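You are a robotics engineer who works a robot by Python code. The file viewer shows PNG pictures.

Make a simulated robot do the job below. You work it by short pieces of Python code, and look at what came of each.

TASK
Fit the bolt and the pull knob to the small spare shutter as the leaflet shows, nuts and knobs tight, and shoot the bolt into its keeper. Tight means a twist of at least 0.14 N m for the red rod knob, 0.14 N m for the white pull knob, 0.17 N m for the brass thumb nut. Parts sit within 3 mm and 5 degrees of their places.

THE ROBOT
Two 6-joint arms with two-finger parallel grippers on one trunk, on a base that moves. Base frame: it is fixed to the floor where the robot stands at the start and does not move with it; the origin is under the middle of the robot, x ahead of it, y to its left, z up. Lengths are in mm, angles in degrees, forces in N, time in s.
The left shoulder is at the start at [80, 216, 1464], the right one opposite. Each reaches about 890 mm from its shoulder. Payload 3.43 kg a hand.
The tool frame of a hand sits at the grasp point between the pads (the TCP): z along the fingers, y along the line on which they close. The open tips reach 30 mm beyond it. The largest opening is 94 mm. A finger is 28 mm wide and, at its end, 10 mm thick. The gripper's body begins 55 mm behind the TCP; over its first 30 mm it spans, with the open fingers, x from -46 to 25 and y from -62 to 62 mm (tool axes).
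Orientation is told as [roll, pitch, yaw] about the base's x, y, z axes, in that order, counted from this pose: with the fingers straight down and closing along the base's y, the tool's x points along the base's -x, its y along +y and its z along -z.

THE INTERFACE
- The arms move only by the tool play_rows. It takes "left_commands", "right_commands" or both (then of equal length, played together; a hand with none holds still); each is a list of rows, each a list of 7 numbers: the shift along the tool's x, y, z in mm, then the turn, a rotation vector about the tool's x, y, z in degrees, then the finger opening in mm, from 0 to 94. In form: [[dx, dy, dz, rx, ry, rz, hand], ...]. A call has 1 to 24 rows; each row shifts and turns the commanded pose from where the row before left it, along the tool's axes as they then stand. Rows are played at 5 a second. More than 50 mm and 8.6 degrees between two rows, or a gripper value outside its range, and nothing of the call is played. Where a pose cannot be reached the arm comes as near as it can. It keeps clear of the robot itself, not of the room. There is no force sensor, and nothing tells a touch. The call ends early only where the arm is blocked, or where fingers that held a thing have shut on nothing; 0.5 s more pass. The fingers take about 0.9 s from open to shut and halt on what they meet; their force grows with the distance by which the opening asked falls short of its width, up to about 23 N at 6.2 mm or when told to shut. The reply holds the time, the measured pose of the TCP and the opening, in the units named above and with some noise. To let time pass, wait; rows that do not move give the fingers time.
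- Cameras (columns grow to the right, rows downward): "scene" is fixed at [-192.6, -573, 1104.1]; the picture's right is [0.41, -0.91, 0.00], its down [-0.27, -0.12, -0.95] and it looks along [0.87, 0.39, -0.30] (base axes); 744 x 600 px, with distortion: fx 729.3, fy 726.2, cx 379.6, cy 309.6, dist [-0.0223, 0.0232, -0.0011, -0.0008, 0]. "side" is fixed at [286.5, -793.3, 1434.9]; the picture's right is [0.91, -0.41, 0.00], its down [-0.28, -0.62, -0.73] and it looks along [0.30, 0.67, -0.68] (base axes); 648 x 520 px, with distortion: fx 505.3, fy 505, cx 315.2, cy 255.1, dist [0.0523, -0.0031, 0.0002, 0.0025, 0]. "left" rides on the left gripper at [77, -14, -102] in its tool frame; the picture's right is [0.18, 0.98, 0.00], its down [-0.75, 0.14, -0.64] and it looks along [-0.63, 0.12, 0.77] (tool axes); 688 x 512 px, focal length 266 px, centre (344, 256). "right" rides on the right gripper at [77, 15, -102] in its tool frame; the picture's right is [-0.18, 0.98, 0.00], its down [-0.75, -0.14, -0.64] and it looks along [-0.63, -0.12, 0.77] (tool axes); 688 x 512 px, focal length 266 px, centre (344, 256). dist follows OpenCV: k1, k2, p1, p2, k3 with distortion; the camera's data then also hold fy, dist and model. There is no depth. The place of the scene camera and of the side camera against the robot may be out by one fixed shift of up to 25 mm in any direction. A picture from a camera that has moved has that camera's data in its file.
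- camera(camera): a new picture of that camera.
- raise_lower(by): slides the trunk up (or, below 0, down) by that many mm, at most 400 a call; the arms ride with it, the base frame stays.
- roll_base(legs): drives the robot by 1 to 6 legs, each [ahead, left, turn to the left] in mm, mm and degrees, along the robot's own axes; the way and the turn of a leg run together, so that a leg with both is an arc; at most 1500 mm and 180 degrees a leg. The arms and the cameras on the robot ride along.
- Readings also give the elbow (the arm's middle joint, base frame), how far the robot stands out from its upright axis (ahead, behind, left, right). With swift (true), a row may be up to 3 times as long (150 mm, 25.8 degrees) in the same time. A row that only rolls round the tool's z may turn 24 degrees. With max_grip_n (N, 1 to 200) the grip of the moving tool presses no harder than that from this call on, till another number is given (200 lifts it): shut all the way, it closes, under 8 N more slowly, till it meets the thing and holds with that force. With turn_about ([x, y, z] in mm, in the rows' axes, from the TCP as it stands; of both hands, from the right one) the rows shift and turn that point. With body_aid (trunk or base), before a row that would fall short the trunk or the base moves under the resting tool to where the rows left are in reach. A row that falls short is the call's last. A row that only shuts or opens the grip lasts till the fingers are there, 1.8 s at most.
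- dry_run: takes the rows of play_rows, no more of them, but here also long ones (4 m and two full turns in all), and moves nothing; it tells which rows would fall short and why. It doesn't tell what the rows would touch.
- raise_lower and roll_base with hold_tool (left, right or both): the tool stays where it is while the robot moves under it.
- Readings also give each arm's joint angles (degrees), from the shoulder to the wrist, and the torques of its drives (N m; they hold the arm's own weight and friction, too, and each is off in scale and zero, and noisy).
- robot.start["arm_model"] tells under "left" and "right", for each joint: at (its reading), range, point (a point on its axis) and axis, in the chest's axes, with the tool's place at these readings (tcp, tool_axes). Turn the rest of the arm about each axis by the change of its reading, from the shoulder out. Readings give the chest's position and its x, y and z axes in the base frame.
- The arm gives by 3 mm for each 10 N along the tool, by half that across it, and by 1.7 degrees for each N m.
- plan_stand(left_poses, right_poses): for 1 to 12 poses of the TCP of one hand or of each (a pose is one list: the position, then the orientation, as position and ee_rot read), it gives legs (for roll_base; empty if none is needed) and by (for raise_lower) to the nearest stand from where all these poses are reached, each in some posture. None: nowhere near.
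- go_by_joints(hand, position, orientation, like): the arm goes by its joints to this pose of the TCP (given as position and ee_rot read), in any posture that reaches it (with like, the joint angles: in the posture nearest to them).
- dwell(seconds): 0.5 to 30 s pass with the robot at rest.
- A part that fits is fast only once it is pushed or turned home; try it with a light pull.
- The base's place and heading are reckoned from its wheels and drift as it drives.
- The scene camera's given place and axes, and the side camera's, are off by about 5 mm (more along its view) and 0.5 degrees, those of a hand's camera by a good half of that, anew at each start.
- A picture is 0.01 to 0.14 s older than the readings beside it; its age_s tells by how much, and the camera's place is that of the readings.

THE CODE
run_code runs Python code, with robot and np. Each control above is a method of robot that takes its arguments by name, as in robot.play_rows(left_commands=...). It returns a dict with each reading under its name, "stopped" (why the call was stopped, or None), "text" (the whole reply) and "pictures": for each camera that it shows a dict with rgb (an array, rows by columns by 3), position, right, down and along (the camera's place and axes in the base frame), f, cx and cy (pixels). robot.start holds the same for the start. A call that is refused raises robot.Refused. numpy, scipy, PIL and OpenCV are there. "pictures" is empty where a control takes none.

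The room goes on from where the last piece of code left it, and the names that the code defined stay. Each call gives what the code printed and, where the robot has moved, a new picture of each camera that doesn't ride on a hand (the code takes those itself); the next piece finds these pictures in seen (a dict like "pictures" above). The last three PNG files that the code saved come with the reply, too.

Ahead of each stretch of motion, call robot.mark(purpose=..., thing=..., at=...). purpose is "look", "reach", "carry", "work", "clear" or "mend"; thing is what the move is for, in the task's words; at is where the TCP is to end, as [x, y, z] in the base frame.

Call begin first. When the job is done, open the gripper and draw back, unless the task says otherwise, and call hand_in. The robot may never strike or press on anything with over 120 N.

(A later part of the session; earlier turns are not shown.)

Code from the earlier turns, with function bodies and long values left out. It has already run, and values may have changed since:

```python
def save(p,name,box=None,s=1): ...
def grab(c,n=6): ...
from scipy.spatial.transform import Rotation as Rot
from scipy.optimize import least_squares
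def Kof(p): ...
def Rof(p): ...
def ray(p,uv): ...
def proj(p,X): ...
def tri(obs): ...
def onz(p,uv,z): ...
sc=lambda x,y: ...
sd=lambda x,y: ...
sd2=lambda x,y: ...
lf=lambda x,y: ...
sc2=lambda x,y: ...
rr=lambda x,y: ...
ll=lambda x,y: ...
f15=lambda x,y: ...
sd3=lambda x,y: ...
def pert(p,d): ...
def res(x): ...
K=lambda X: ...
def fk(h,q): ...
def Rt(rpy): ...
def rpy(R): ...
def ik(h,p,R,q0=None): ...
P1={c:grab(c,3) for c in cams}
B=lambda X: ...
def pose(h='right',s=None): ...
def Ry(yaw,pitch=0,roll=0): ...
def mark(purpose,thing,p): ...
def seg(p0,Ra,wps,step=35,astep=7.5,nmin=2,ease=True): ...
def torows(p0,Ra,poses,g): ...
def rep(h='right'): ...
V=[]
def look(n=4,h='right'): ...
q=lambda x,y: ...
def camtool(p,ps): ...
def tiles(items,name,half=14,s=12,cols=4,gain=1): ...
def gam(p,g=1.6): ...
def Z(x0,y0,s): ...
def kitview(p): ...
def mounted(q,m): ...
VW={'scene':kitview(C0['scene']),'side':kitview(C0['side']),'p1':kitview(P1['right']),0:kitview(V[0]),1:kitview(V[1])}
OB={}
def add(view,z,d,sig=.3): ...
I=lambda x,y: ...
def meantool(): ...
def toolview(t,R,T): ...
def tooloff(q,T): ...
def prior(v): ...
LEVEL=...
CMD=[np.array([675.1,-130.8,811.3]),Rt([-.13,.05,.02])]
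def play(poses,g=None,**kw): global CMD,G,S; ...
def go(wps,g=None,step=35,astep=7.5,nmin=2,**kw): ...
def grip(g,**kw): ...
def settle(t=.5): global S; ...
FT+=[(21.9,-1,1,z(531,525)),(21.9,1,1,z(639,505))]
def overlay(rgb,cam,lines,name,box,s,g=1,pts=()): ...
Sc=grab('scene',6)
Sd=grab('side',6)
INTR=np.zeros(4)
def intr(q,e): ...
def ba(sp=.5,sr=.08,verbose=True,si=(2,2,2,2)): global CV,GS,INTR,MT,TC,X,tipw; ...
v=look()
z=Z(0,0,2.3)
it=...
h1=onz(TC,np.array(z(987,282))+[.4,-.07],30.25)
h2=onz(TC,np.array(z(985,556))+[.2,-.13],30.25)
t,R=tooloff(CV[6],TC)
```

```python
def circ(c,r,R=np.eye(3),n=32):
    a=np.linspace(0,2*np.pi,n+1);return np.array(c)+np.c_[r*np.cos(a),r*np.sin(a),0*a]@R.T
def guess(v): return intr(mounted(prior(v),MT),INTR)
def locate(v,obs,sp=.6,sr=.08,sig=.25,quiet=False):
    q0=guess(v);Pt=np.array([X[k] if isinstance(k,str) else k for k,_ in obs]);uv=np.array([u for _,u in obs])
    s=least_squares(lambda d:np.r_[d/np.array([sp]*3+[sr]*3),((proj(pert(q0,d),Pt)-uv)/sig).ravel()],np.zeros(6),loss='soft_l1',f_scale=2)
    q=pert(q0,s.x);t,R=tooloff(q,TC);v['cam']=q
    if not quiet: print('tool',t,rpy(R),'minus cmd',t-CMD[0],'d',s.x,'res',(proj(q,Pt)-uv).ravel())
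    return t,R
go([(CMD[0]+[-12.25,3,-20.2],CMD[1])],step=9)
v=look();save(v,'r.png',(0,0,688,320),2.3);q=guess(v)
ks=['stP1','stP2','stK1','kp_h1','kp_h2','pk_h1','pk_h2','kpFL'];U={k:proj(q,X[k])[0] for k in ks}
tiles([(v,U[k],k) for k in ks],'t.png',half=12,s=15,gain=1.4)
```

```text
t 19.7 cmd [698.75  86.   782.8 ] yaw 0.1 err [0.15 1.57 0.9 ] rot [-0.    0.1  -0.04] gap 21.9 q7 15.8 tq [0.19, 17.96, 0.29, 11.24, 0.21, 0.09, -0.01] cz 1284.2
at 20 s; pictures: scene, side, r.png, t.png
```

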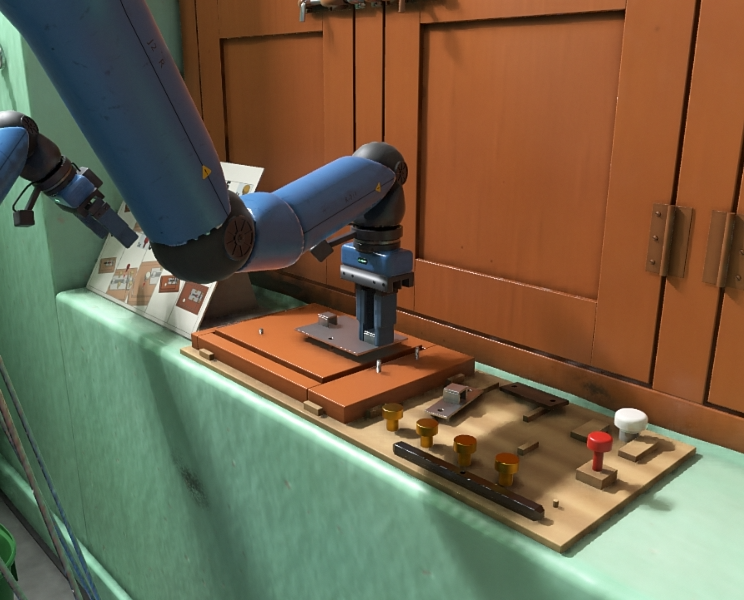

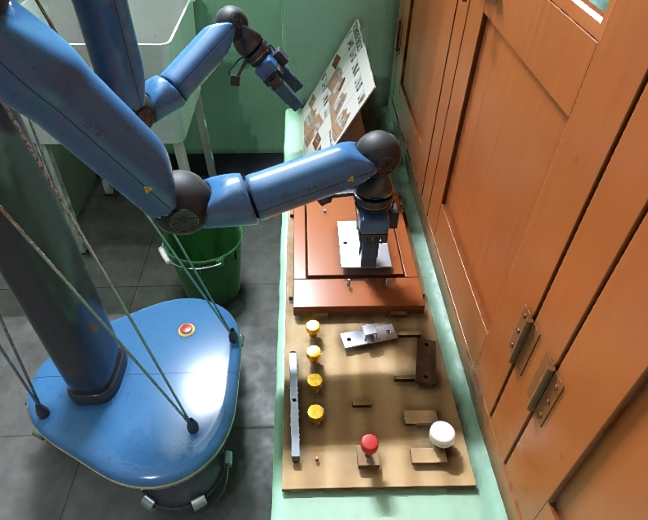

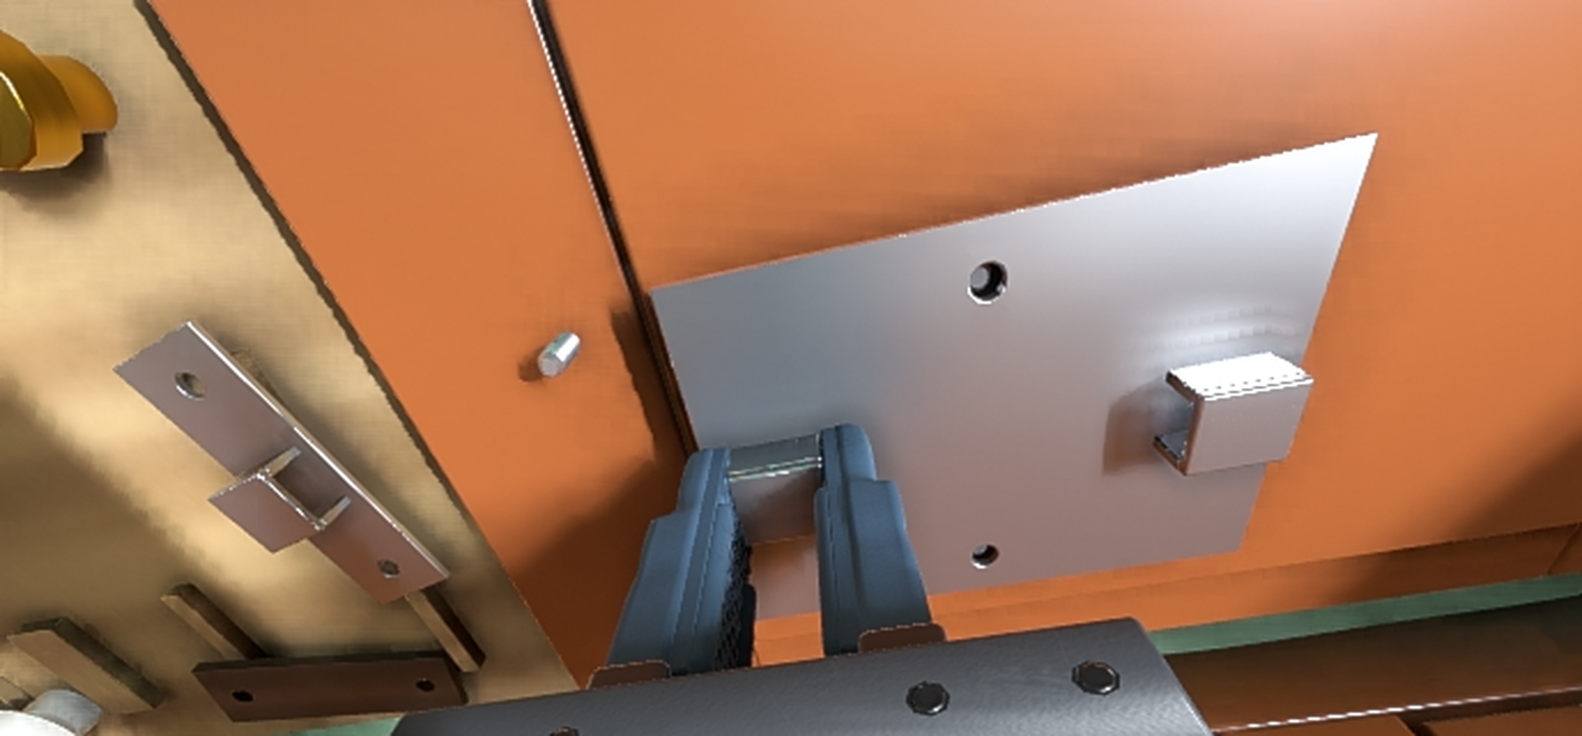

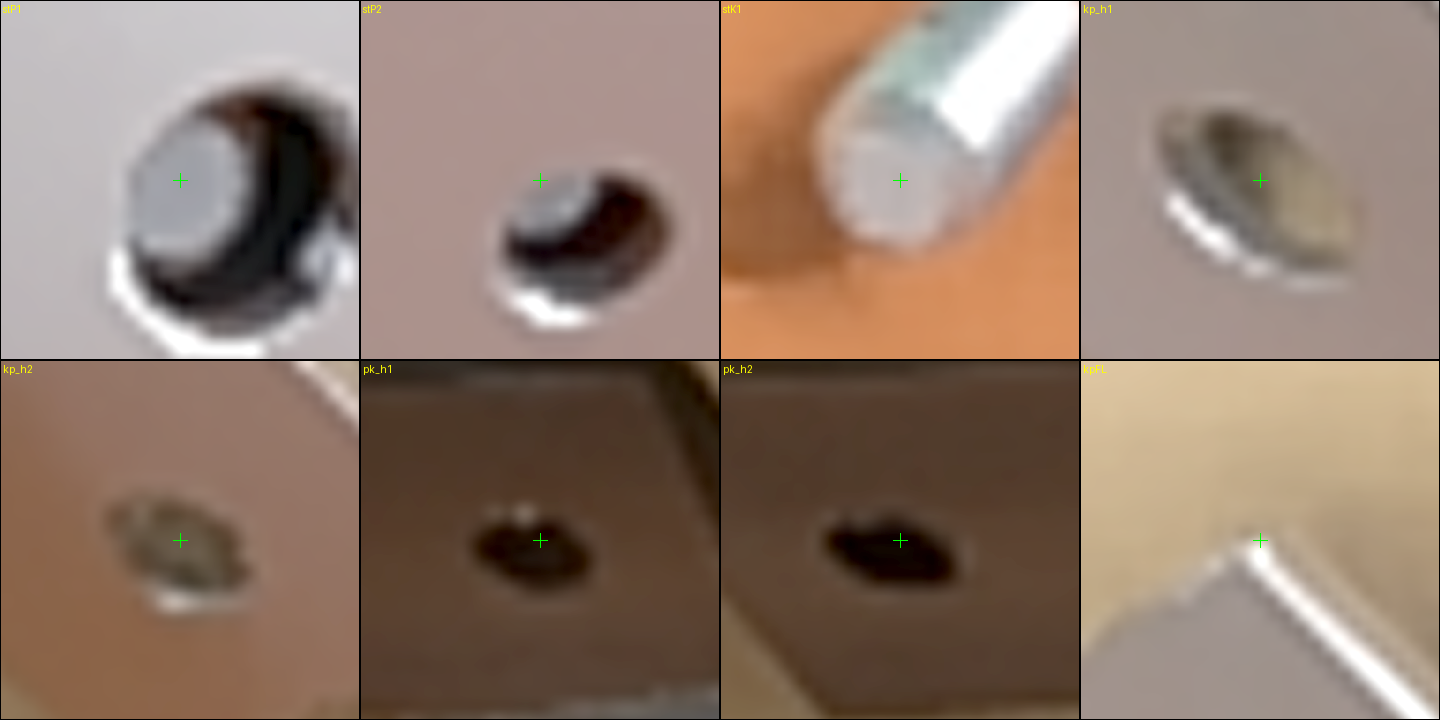

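```python
def off(d,s=15): return [(k,U[k]+np.array(x)/s) for k,x in d.items()]
t,R=locate(v,off(dict(stP1=(2,8),stP2=(3,6),stK1=(-5,7),kp_h1=(0,12),kp_h2=(-2,10),pk_h1=(-7,13),pk_h2=(-9,13))))
e=(X['stP1']+X['stP2'])/2-(t+R@(h1+h2)/2);print(e,t+R@h1-X['stP1'],t+R@h2-X['stP2'])
mark('carry','bolt plate',(699,87,771))
go([(CMD[0]+[e[0],e[1],-2.5],CMD[1]),(CMD[0]+[e[0],e[1],770.8-t[2]],CMD[1])],step=4)
v=look();save(v,'r.png',(200,30,640,290),3.4)
```

```text
tool [699.2   88.03 783.43] [0.29 0.08 0.01] minus cmd [0.45 2.03 0.63] d [ 0.09 -0.1  -0.25  0.06  0.1  -0.01] res [-0.07 -0.05 -0.07  0.15  0.2   0.12 -0.34 -0.13 -0.1   0.03  0.25 -0.13  0.23 -0.06]
[ 0.02 -0.8  -4.4 ] [0.01 0.81 4.45] [-0.05  0.8   4.35]
t 21.0 cmd [698.77  85.2  770.17] yaw 0.1 err [0.88 2.15 1.93] rot [-0.1   0.1  -0.04] gap 21.9 q7 15.7 tq [-0.74, 15.24, 0.27, 9.98, 0.45, -0.1, 0.02] cz 1284.3
at 21 s; pictures: scene, side, r.png
```

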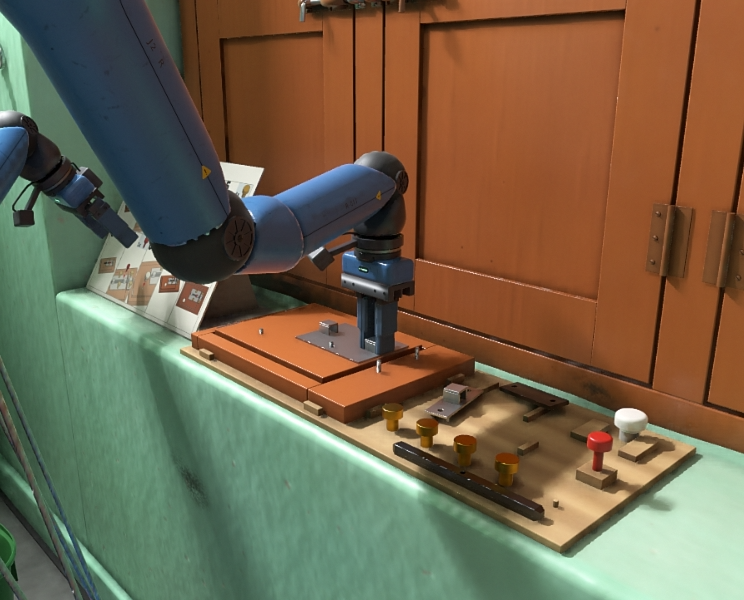

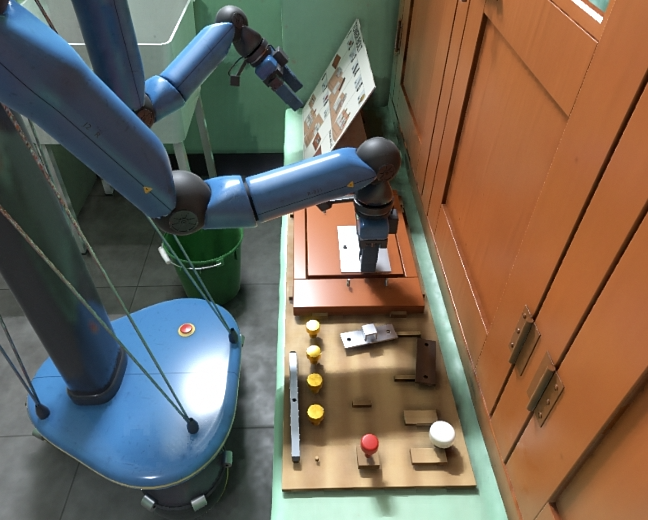

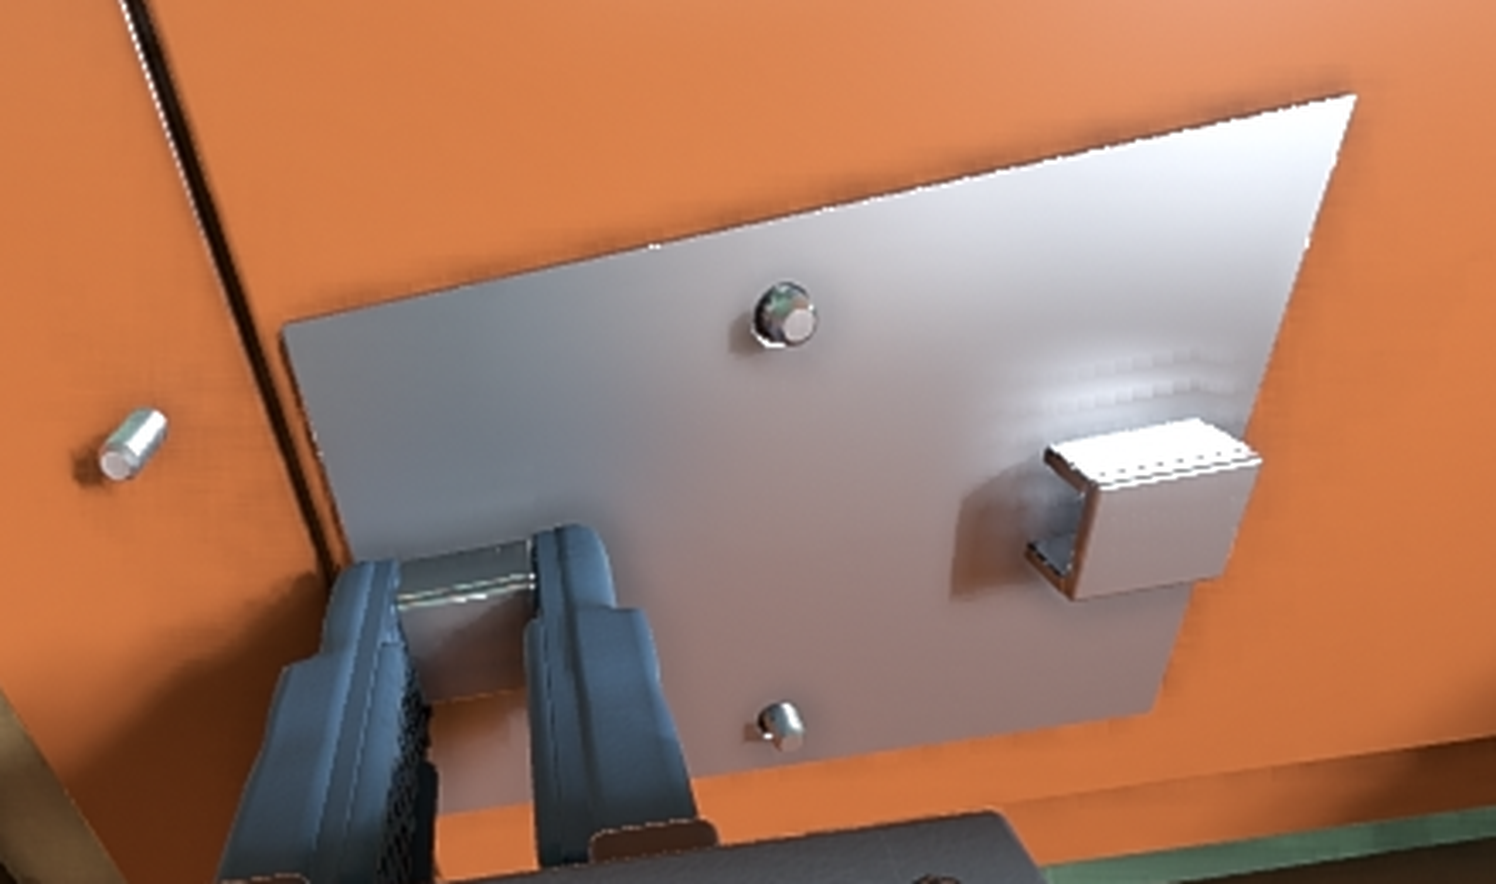

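```python
v8=v
z2=Z(0,0,2)
print('panel corner',tri([(CV[0],z2(1197,483)),(CV['scene'],(415,261))]))
print('panel corner R',tri([(CV[0],z2(372,598)),(CV['scene'],Z(500,0,2.5)(242,753)),(CV['side'],Z(400,200,3.5)(306,467))]))
print('door corner',tri([(CV['scene'],Z(500,0,2.5)(372,958)),(CV['side'],Z(400,200,3.5)(314,757))]))
Sc2=grab('scene',4);Sd2=grab('side',4)
def handwire(t,R):
    L=[]
    def box(x0,x1,y0,y1,z,col): L.append(([t+R@np.array([x,y,z]) for x,y in[(x0,y0),(x1,y0),(x1,y1),(x0,y1),(x0,y0)]],col))
    box(-25,25,-52,52,-58,'yellow');box(-46,25,-52,52,-88,'cyan');box(-30,30,-50,50,-110,'lime')
    L.append((circ(t+R@[0,0,-209],45,R),'red'));return L
t,R=tooloff(CV[3],TC)
overlay(Sc['rgb'],CV['scene'],handwire(t,R),'a.png',(480,180,660,420),5,1.7)
overlay(Sd['rgb'],CV['side'],handwire(t,R),'b.png',(295,275,465,445),6,1.7)
t,R=tooloff(CV['p1'],TC)
overlay(P1['side']['rgb'],CV['side'],handwire(t,R),'c.png',(50,110,250,400),4,1.7)
```

```text
panel corner (array([852.05, 161.17, 830.31]), [array([ 0.6, -0.3]), array([0.4, 0.1])])
panel corner R (array([ 754.99, -252.62,  922.87]), [array([ 46.6, -15.3]), array([ 38.8, -42.2]), array([-35.5,  16.5])])
door corner (array([ 842.25, -243.1 ,  752.92]), [array([0.1, 0.1]), array([-0.1, -0.1])])
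at 21 s; pictures: a.png, b.png, c.png
```

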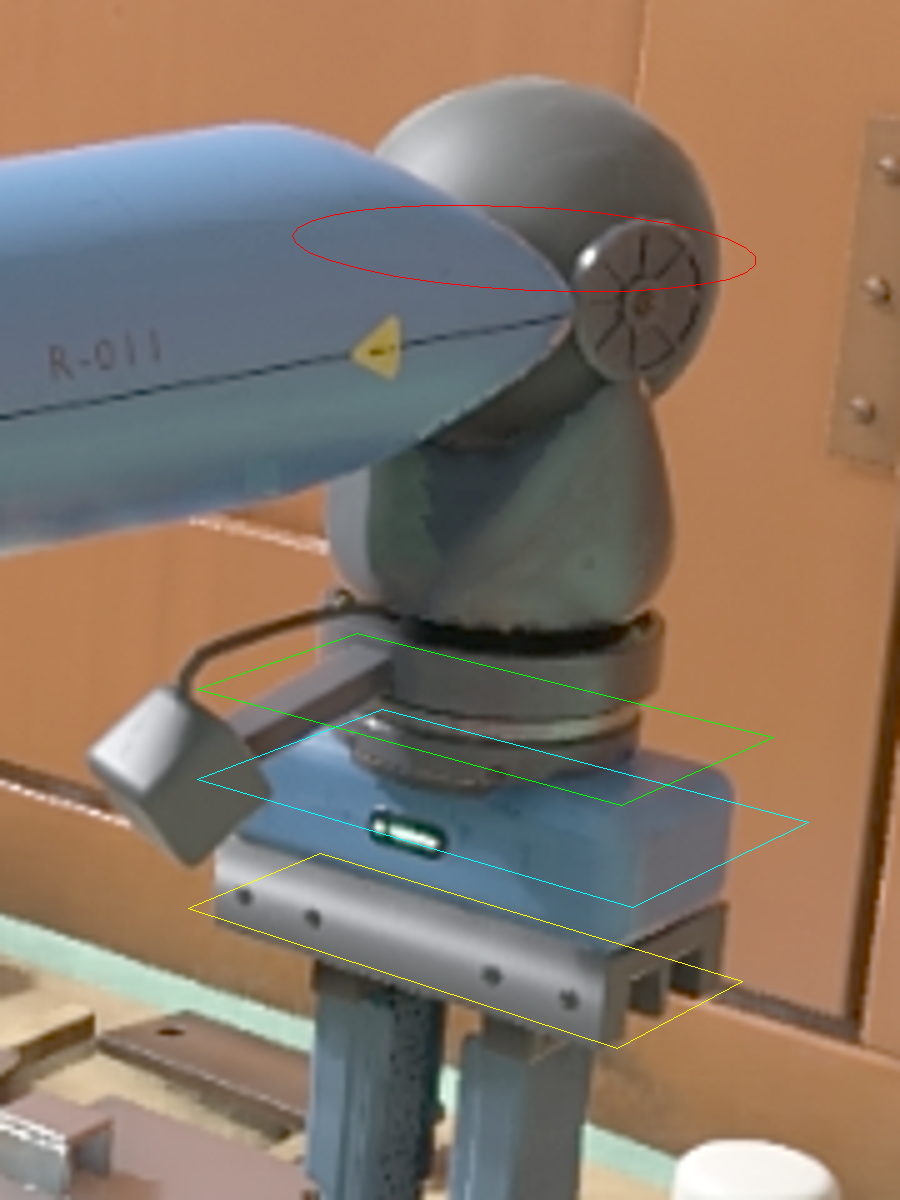

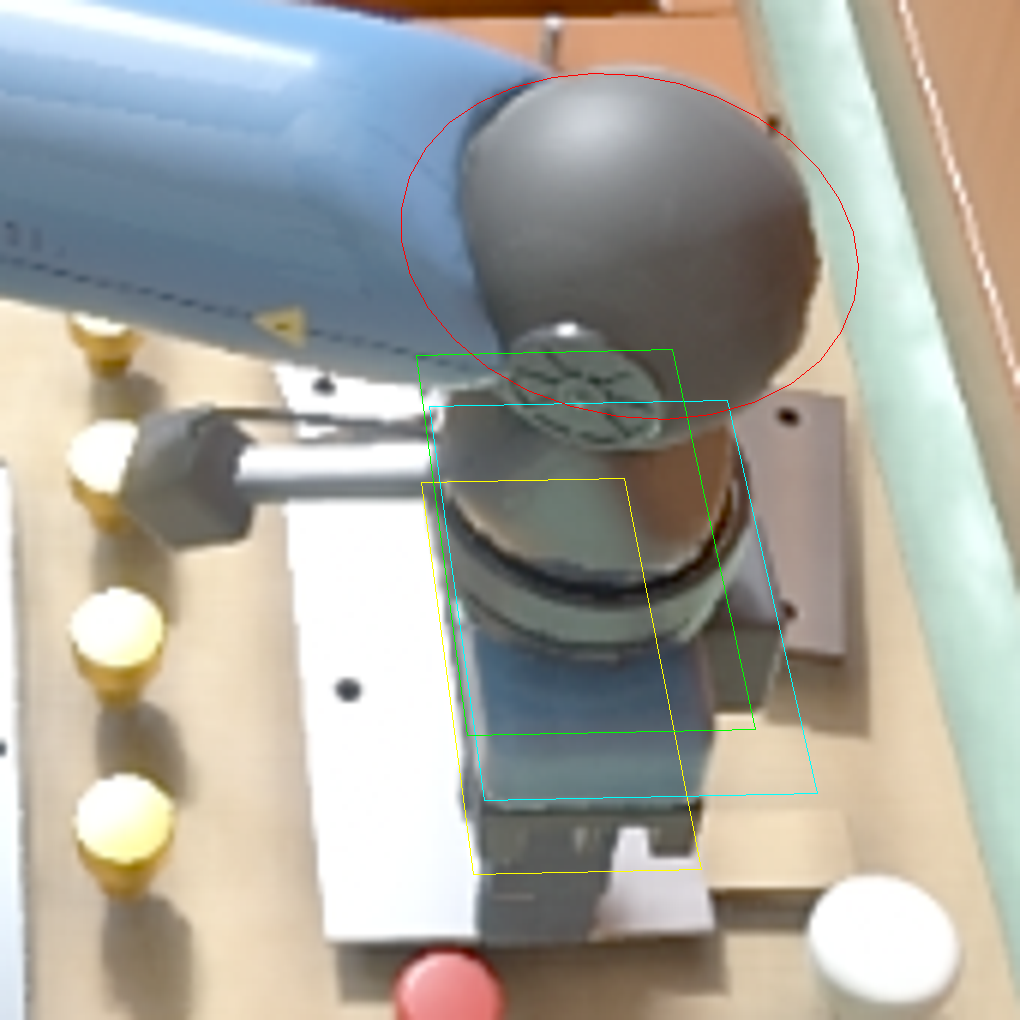

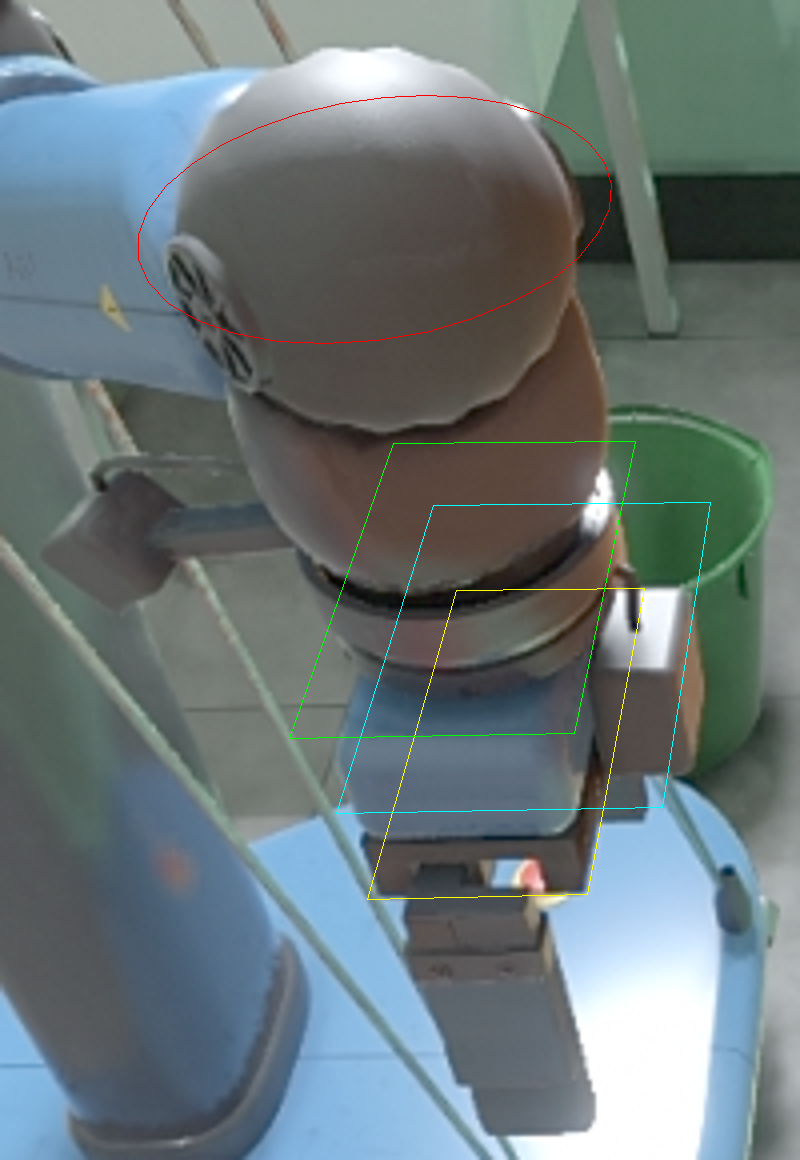

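```python
CMD[0]=CMD[0]+[.45,1.5,.65];CMD[1]=Rot.from_rotvec(np.radians([.05,.08,-.04])).as_matrix()@CMD[1]
d=X['pk_h1']-X['pk_h2'];d/=np.linalg.norm(d)
Rp_=Ry(np.degrees(np.arctan2(d[1],d[0])),np.degrees(np.arcsin(-d[2])));print(rpy(Rp_),Rp_[:,0],d)
cpk=(X['pk_h1']+X['pk_h2'])/2;gp=cpk-3*d-25.5*Rp_[:,2];print(gp)
print('rail',onz(CV[0],Z(140,0,3.2)(640,565),717),onz(CV[0],Z(140,0,3.2)(836,578),717))
mark('clear','bolt plate',(699,87,795));grip(34)
mark('reach','packer',gp)
ps=seg(*CMD,[((699.5,86,797),Ry(0),1.2),((745,-60,795),Ry(55,4)),(gp-17*Rp_[:,2]+[-3,0,0],Rp_)],step=35,astep=7.5)
play(ps,[34,34]+[46]*(len(ps)-2))
v=look();save(gam(v,1.3),'r.png',(0,0,688,340),2.3)
```

```text
[ 0.    6.17 77.26] [-0.22 -0.97  0.11] [ 0.22  0.97 -0.11]
[ 778.89 -121.61  744.9 ]
rail [ 754.6  -151.83  717.  ] [778.34 -61.99 717.  ]
t 21.8 cmd [699.22  86.7  770.82] yaw 0.0 err [-0.36  1.73  0.28] rot [-0.25  0.02  0.1 ] gap 33.5 q7 15.7 tq [0.95, 14.19, 0.29, 8.78, -0.13, -0.05, 0.01] cz 1283.2
t 24.9 cmd [ 776.29 -119.83  761.8 ] yaw 77.3 err [ 2.74 -1.47 -2.2 ] rot [ 0.05 -0.11 -0.15] gap 46.2 q7 -82.6 tq [0.22, 19.48, 0.34, 9.73, -0.3, -0.07, 0.05] cz 1284.0
at 25 s; pictures: scene, side, r.png
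```

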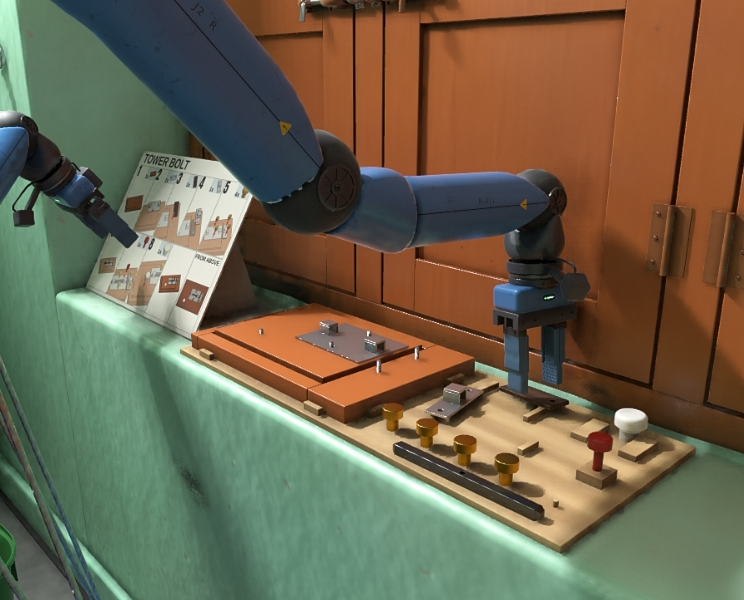

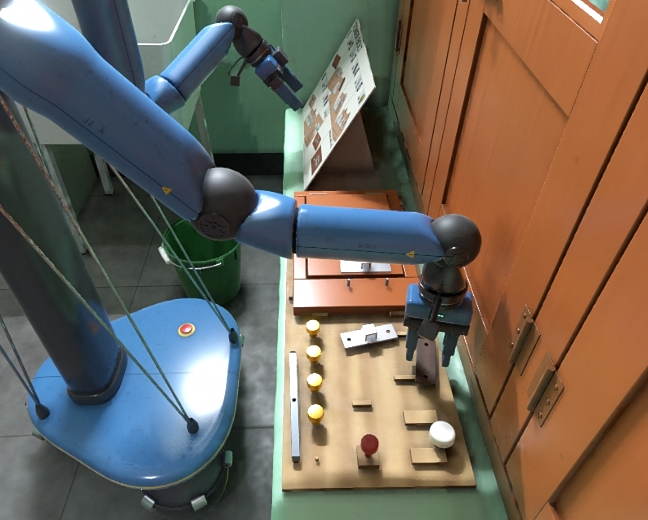

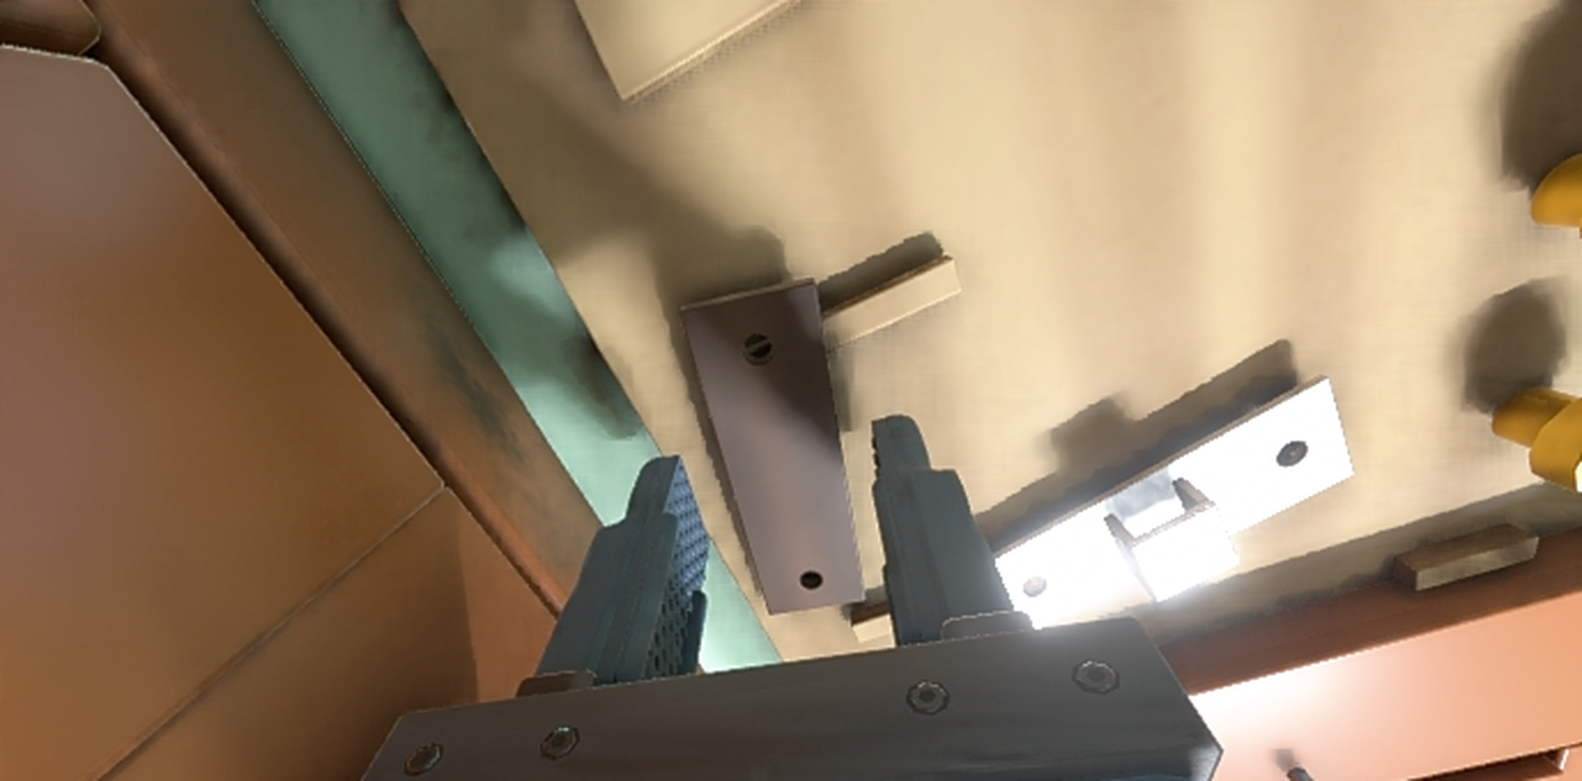

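```python
VW[7]=prior(V[7]);VW[9]=prior(V[9])
for k,u in off(dict(stP1=(2,8),stP2=(3,6),stK1=(-5,7),kp_h1=(0,12),kp_h2=(-2,10),pk_h1=(-7,13),pk_h2=(-9,13))): OB[k][7]=(u,.3)
z=Z(0,0,2.3)
add(7,z,dict(kpFR=(114,370),kpFL=(188,323),kpBL=(447,577),kpBR=(384,605),gK_FR=(209,500),gK_FL=(259,474),gK_BL=(321,528),gK_BR=(275,553),pk_a=(192,671),pk_b=(232,722),pk_c=(467,703),pk_d=(440,657)),.45)
add(6,z,dict(pk_c=(478,654),pk_d=(454,602)),.5);add(2,Z(120,0,2.8),dict(pk_d=(1223,714)),.5);add(3,Z(120,0,2.7),dict(pk_d=(1212,729)),.5)
add(9,z,dict(pk_h2=(759,348),pk_h1=(811,580),kp_h1=(1292,453),kp_h2=(1034,586),pk_a=(816,283),pk_b=(682,311),pk_c=(769,614),pk_d=(864,600),kpFR=(1328,379),kpFL=(1354,474)),.35)
FT+=[(46.2,-1,1,z(679,456)),(46.2,1,1,z(872,420)),(46.2,-1,-1,z(708,537))]
ba(si=(1,1,1,1))
print('door corner',tri([(CV['scene'],Z(500,0,2.5)(372,958)),(CV['side'],Z(400,200,3.5)(314,757)),(CV[9],z(106,66))]))
```

```text
cost 169.546193903551 377 mount [ 1.47  3.47 -4.98  0.52 -0.31  0.2 ] tip [12.84  1.29  0.99] intr [-0.37  0.14 -0.49 -0.17] cam in tool [  77.17   16.81 -108.49]
scene [ 4.62  5.11  4.59  0.12 -0.04  0.14] 0.33
side [ 2.89  6.59  5.1   0.01 -0.02  0.22] 0.25
p1 [ 0.25 -0.15  0.08 -0.03 -0.07 -0.02] 0.28
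0 [-0.21 -1.03  0.3   0.03  0.01  0.01] 0.4 [ 675.47 -131.29  991.76] [-0.06  0.13  0.02]
1 [ 0.39  0.64 -0.55  0.1   0.04  0.03] 0.31 [ 675.71 -131.36  811.9 ] [-0.06  0.09  0.04]
2 [-0.19  0.93  0.09 -0.08  0.08 -0.01] 0.36 [ 691.56 -228.37  768.13] [-0.    0.16  0.6 ]
3 [-0.31 -0.38  0.09 -0.06 -0.01 -0.02] 0.33 [ 691.83 -226.74  750.04] [-0.01 -0.04  0.58]
6 [ 0.01  0.38 -0.04 -0.   -0.01 -0.04] 0.42 [711.47  84.31 803.74] [ 0.24  0.06 -0.01]
7 [-0.02  0.07 -0.32  0.06  0.02 -0.02] 0.28 [699.2   88.1  783.41] [0.28 0.01 0.  ]
9 [ 0.06 -0.51  0.21 -0.02  0.01  0.09] 0.29 [ 778.97 -121.79  760.02] [-0.12  6.13 77.18]
tips [-0.23 -0.18 -0.62  0.36  0.01  1.06  0.34 -0.03  0.48  0.02 -0.57 -2.08  0.07  0.3  -0.27 -0.01 -0.16 -0.25  0.28 -0.11  0.44 -0.32 -0.06  0.35
  0.13  0.8 ]
boardFR [ 544.28 -321.68  707.71]; boardBR [ 812.08 -320.6   707.66]; plate_h1 [ 653.02 -176.08  720.06]; plate_h2 [ 724.97 -175.09  720.07]; pk_h1 [786.96 -86.31 715.59]; pk_h2 [ 771.23 -156.22  723.22]; kp_h1 [654.28 -76.18 719.53]; kp_h2 [724.55 -60.29 719.58]; rod_h [ 559.6  -192.76  720.77]; red [ 665.19 -281.54  758.45]; white [ 772.94 -259.04  740.22]; n1 [591.91 -57.45 737.04]; n2 [ 591.92 -112.16  736.99]; n3 [ 591.94 -167.22  737.05]; n4 [ 592.41 -222.16  737.09]; stK1 [661.05  40.19 749.12]; stK2 [732.92  40.36 748.96]; plFR [ 642.6  -245.76  720.04]; plFL [ 640.61 -106.5   719.83]; shBR [796.02  -9.21 731.82]; stP1 [660.72 138.33 749.02]; stP2 [732.7  138.53 749.01]; stW [624.68 259.56 746.02]; shFR [557.67 -10.88 731.89]; shFL [556.91 346.69 731.85]; shBL [795.29 349.98 731.84]; leafFR [585.74  63.2  738.65]; leafBR [767.08  64.16 738.57]; boardFL [541.13 355.26 707.61]; plBL [ 735.46 -105.33  720.15]; plBR [ 737.28 -244.91  720.09]; kpFR [646.62 -94.07 719.28]; kpFL [639.52 -63.33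 719.4 ]; kpBL [732.34 -42.57 719.44]; gL_FR [ 679.49 -135.67  735.78]; gL_FL [ 678.92 -114.11  735.75]; gL_BL [ 697.42 -113.88  735.72]; gL_BR [ 697.42 -134.73  735.92]; gR_FR [ 681.01 -237.06  735.9 ]; gR_FL [ 680.74 -215.3   735.82]; gR_BL [ 698.7  -215.32  735.83]; gR_BR [ 699.02 -236.73  735.93]; gK_FR [681.88 -80.86 736.12]; gK_FL [677.08 -60.13 736.25]; gK_BL [697.25 -55.56 736.16]; gK_BR [702.02 -75.35 736.13]; pk_a [ 753.6  -164.01  723.69]; pk_b [ 783.88 -170.94  724.65]; kpBR [739.73 -72.2  719.62]; pk_c [805.11 -78.3  713.45]; pk_d [774.1  -72.12 714.36]
door corner (array([ 843.85, -241.6 ,  751.71]), [array([-0.4,  0.5]), array([ 0.5, -0.5]), array([-1.3, -2.7])])
at 25 s; pictures: none, as the robot has not moved
```

```python
def sync(t,R):
    global CMD
    CMD=[np.array(t,float),R]
sync(*tooloff(CV[9],TC))
d=X['pk_h1']-X['pk_h2'];d/=np.linalg.norm(d)
Rp_=Ry(np.degrees(np.arctan2(d[1],d[0])),np.degrees(np.arcsin(-d[2])))
cpk=(X['pk_h1']+X['pk_h2'])/2;gp=cpk-2*d-25.0*Rp_[:,2];print(gp)
go([(gp,Rp_)],step=8)
v=look();grip(0);v=look()
save(np.vstack([gam(V[-2],1.3)[90:310,180:620],gam(v,1.3)[90:310,180:620]]),'r.png',s=3)
```

```text
[ 779.24 -120.63  744.47]
t 25.8 cmd [ 779.24 -120.63  744.47] yaw 77.3 err [-2.18  1.97  1.03] rot [-0.09 -0.29  0.22] gap 46.2 q7 -82.4 tq [0.44, 19.39, 0.33, 9.88, -0.18, -0.01, 0.01] cz 1284.0
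t 26.9 cmd [ 779.24 -120.63  744.47] yaw 77.3 err [-1.96  1.95  1.43] rot [-0.09 -0.29  0.22] gap 31.1 q7 -82.5 tq [0.34, 19.57, 0.26, 9.35, -0.17, 0.1, 0.02] cz 1284.0
at 27 s; pictures: scene, side, r.png
```

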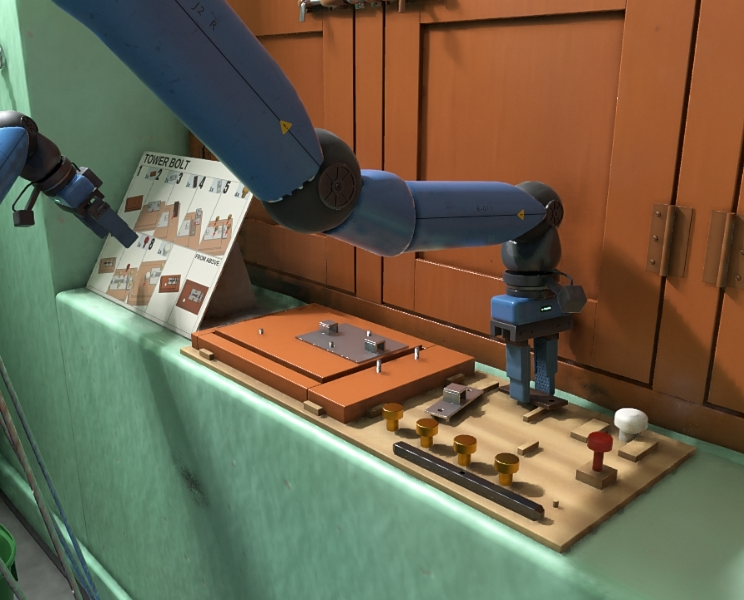

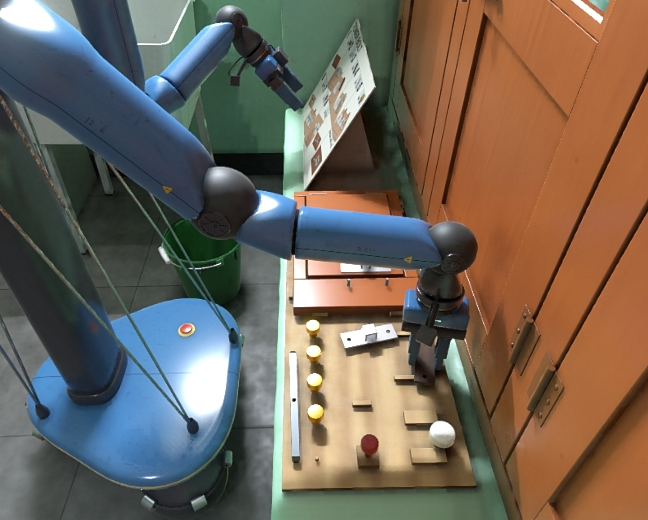

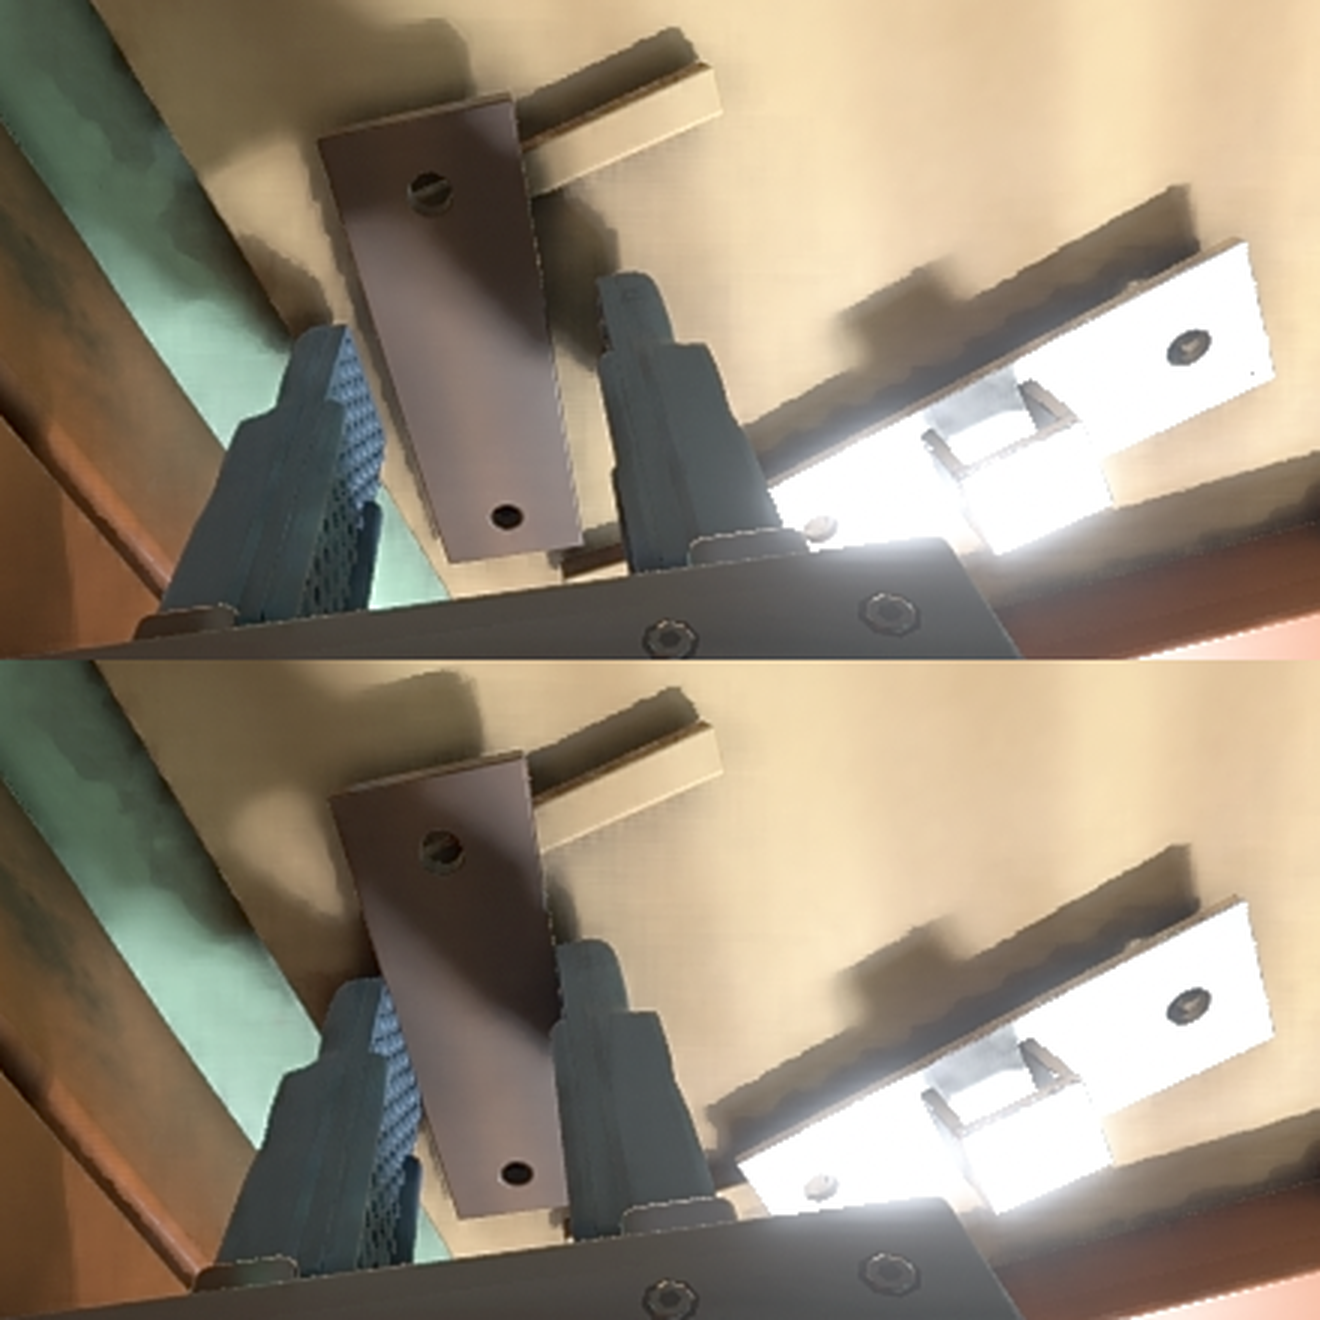

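```python
z=Z(180,90,3)
t,R=locate(V[10],[('pk_h2',z(431,194)),('pk_h1',z(507,517)),('kp_h1',z(1189,347)),('kp_h2',z(820,527)),('pk_a',z(515,101)),('pk_b',z(318,141)),('pk_c',z(446,563)),('pk_d',z(584,544))])
zz=Z(180,90-220,3);ua,ub=zz(442,851),zz(517,1174)
for dz in (25,26,27): a,b=onz(TC,ua,dz),onz(TC,ub,dz);print(a,b,np.linalg.norm(a-b))
print(R.T@(X['pk_h2']-t),R.T@(X['pk_h1']-t))
sync(t,R)
h1,h2=onz(TC,ua,(R.T@(X['pk_h2']-t))[2]),onz(TC,ub,(R.T@(X['pk_h1']-t))[2])
cK=(X['stK1']+X['stK2'])/2;Rg=Ry(.13-np.degrees(np.arctan2(h2[1]-h1[1],h1[0]-h2[0])))
tg=cK+[0,0,6.6+9]-Rg@(h1+h2)/2;print(tg,rpy(Rg))
mark('carry','packer',tg-[0,0,22])
go([(CMD[0]+[-3,2,25],CMD[1],1.5),((745,-70,803),Ry(45,2)),(tg+[0,-4,6],Rg),(tg,Rg,1.5)])
v=look();save(gam(v,1.2),'r.png',(0,0,688,340),2.3)
```

```text
tool [ 777.48 -119.44  745.13] [-0.12  6.24 77.52] minus cmd [-1.76  1.18  0.65] d [-1.23  0.04 -0.52  0.03  0.14 -0.02] res [ 0.16  0.17 -0.03  0.08  0.09 -0.03 -0.08  0.68 -1.18 -0.06  0.43 -0.26  0.99 -0.31 -0.44 -0.08]
[35.15  0.17 25.  ] [-36.35   0.41  25.  ] 71.49699744653732
[34.83  0.05 26.  ] [-37.2    0.29  26.  ] 72.03259386728257
[34.52 -0.08 27.  ] [-38.05   0.16  27.  ] 72.56819028802784
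[34.66 -1.78 25.84] [-37.4   -2.04  25.63]
[695.99  40.07 790.37] [ 0.    0.   -0.08]
t 30.3 cmd [695.99  40.07 790.37] yaw -0.1 err [0.7  2.2  2.53] rot [ 0.1  -0.1  -0.41] gap 31.1 q7 10.9 tq [0.64, 15.07, 0.23, 9.99, 0.03, 0.04, -0.03] cz 1284.0
at 30 s; pictures: scene, side, r.png
```

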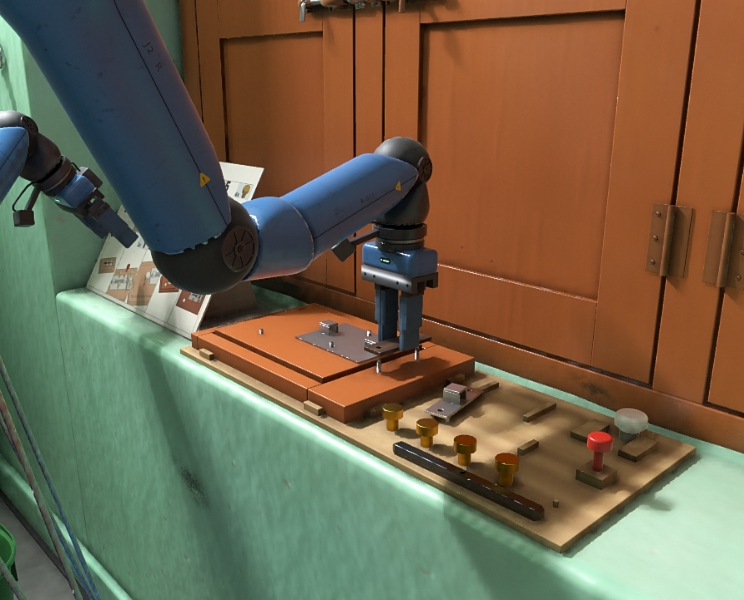

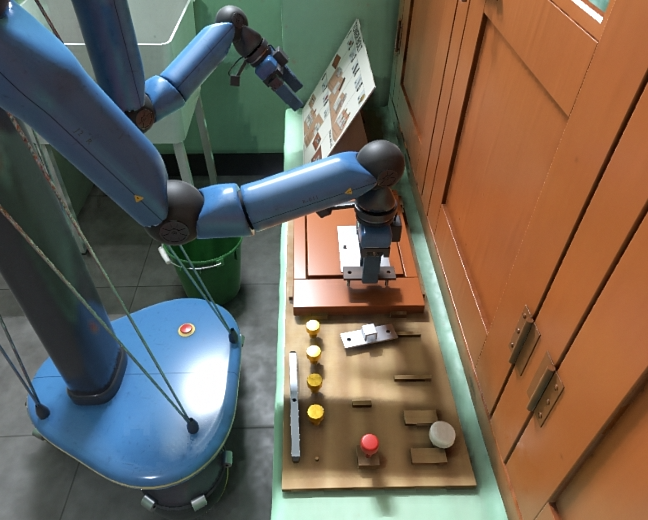

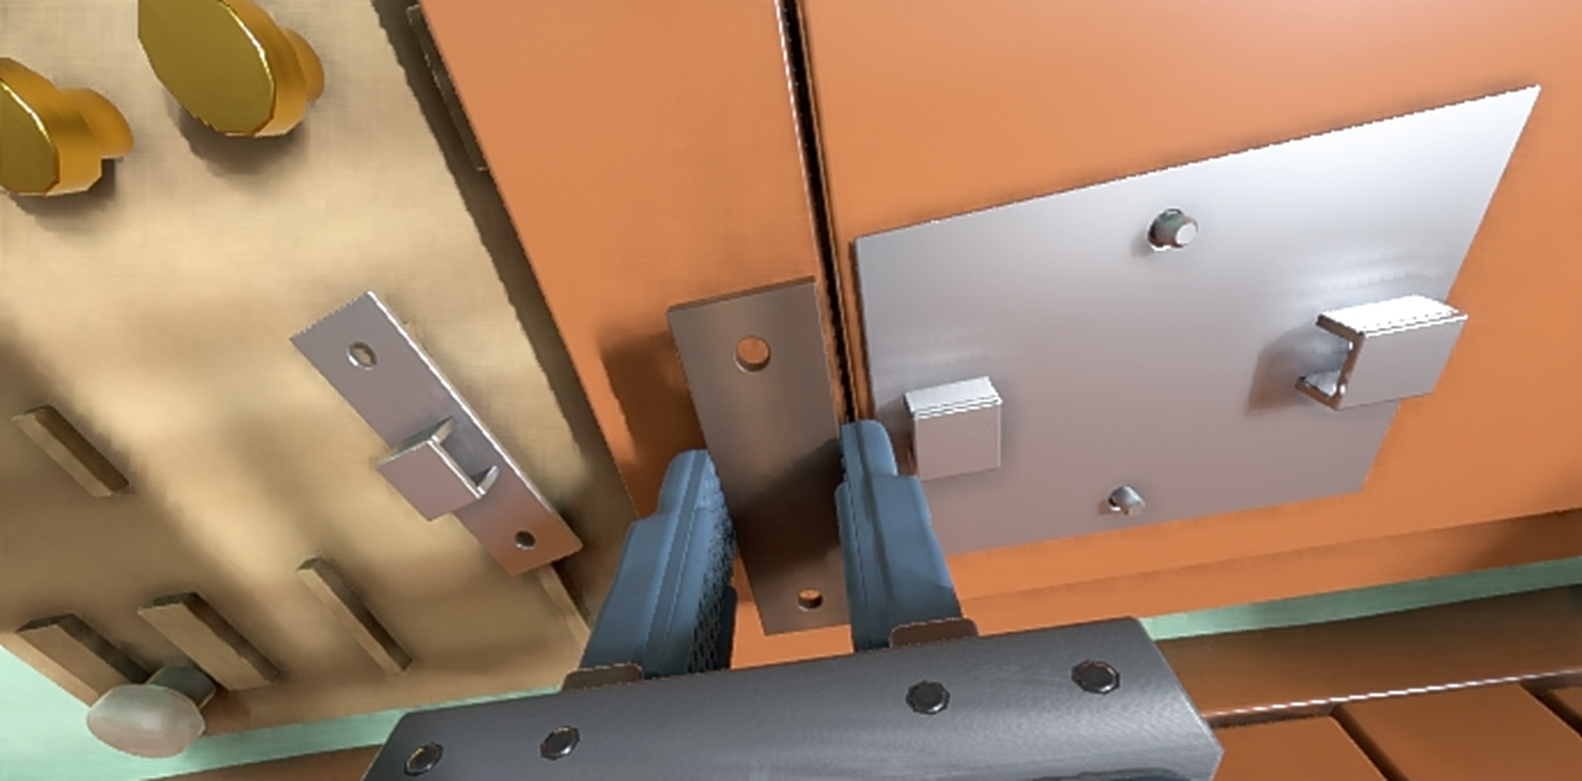

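```python
def show(v,ks,extra=(),gain=1.3,half=12,s=15):
    global U
    q=guess(v);U={k:proj(q,X[k])[0] for k in ks}
    for k,Pt in extra: U[k]=proj(TC,Pt)[0]
    tiles([(v,U[k],k) for k in U],'t.png',half=half,s=s,gain=gain)
show(v,['stP1','stP2','kp_h1','kp_h2','kpFL','kpBL'],[('h1',h1),('h2',h2)])
```

```text
at 30 s; pictures: t.png
```

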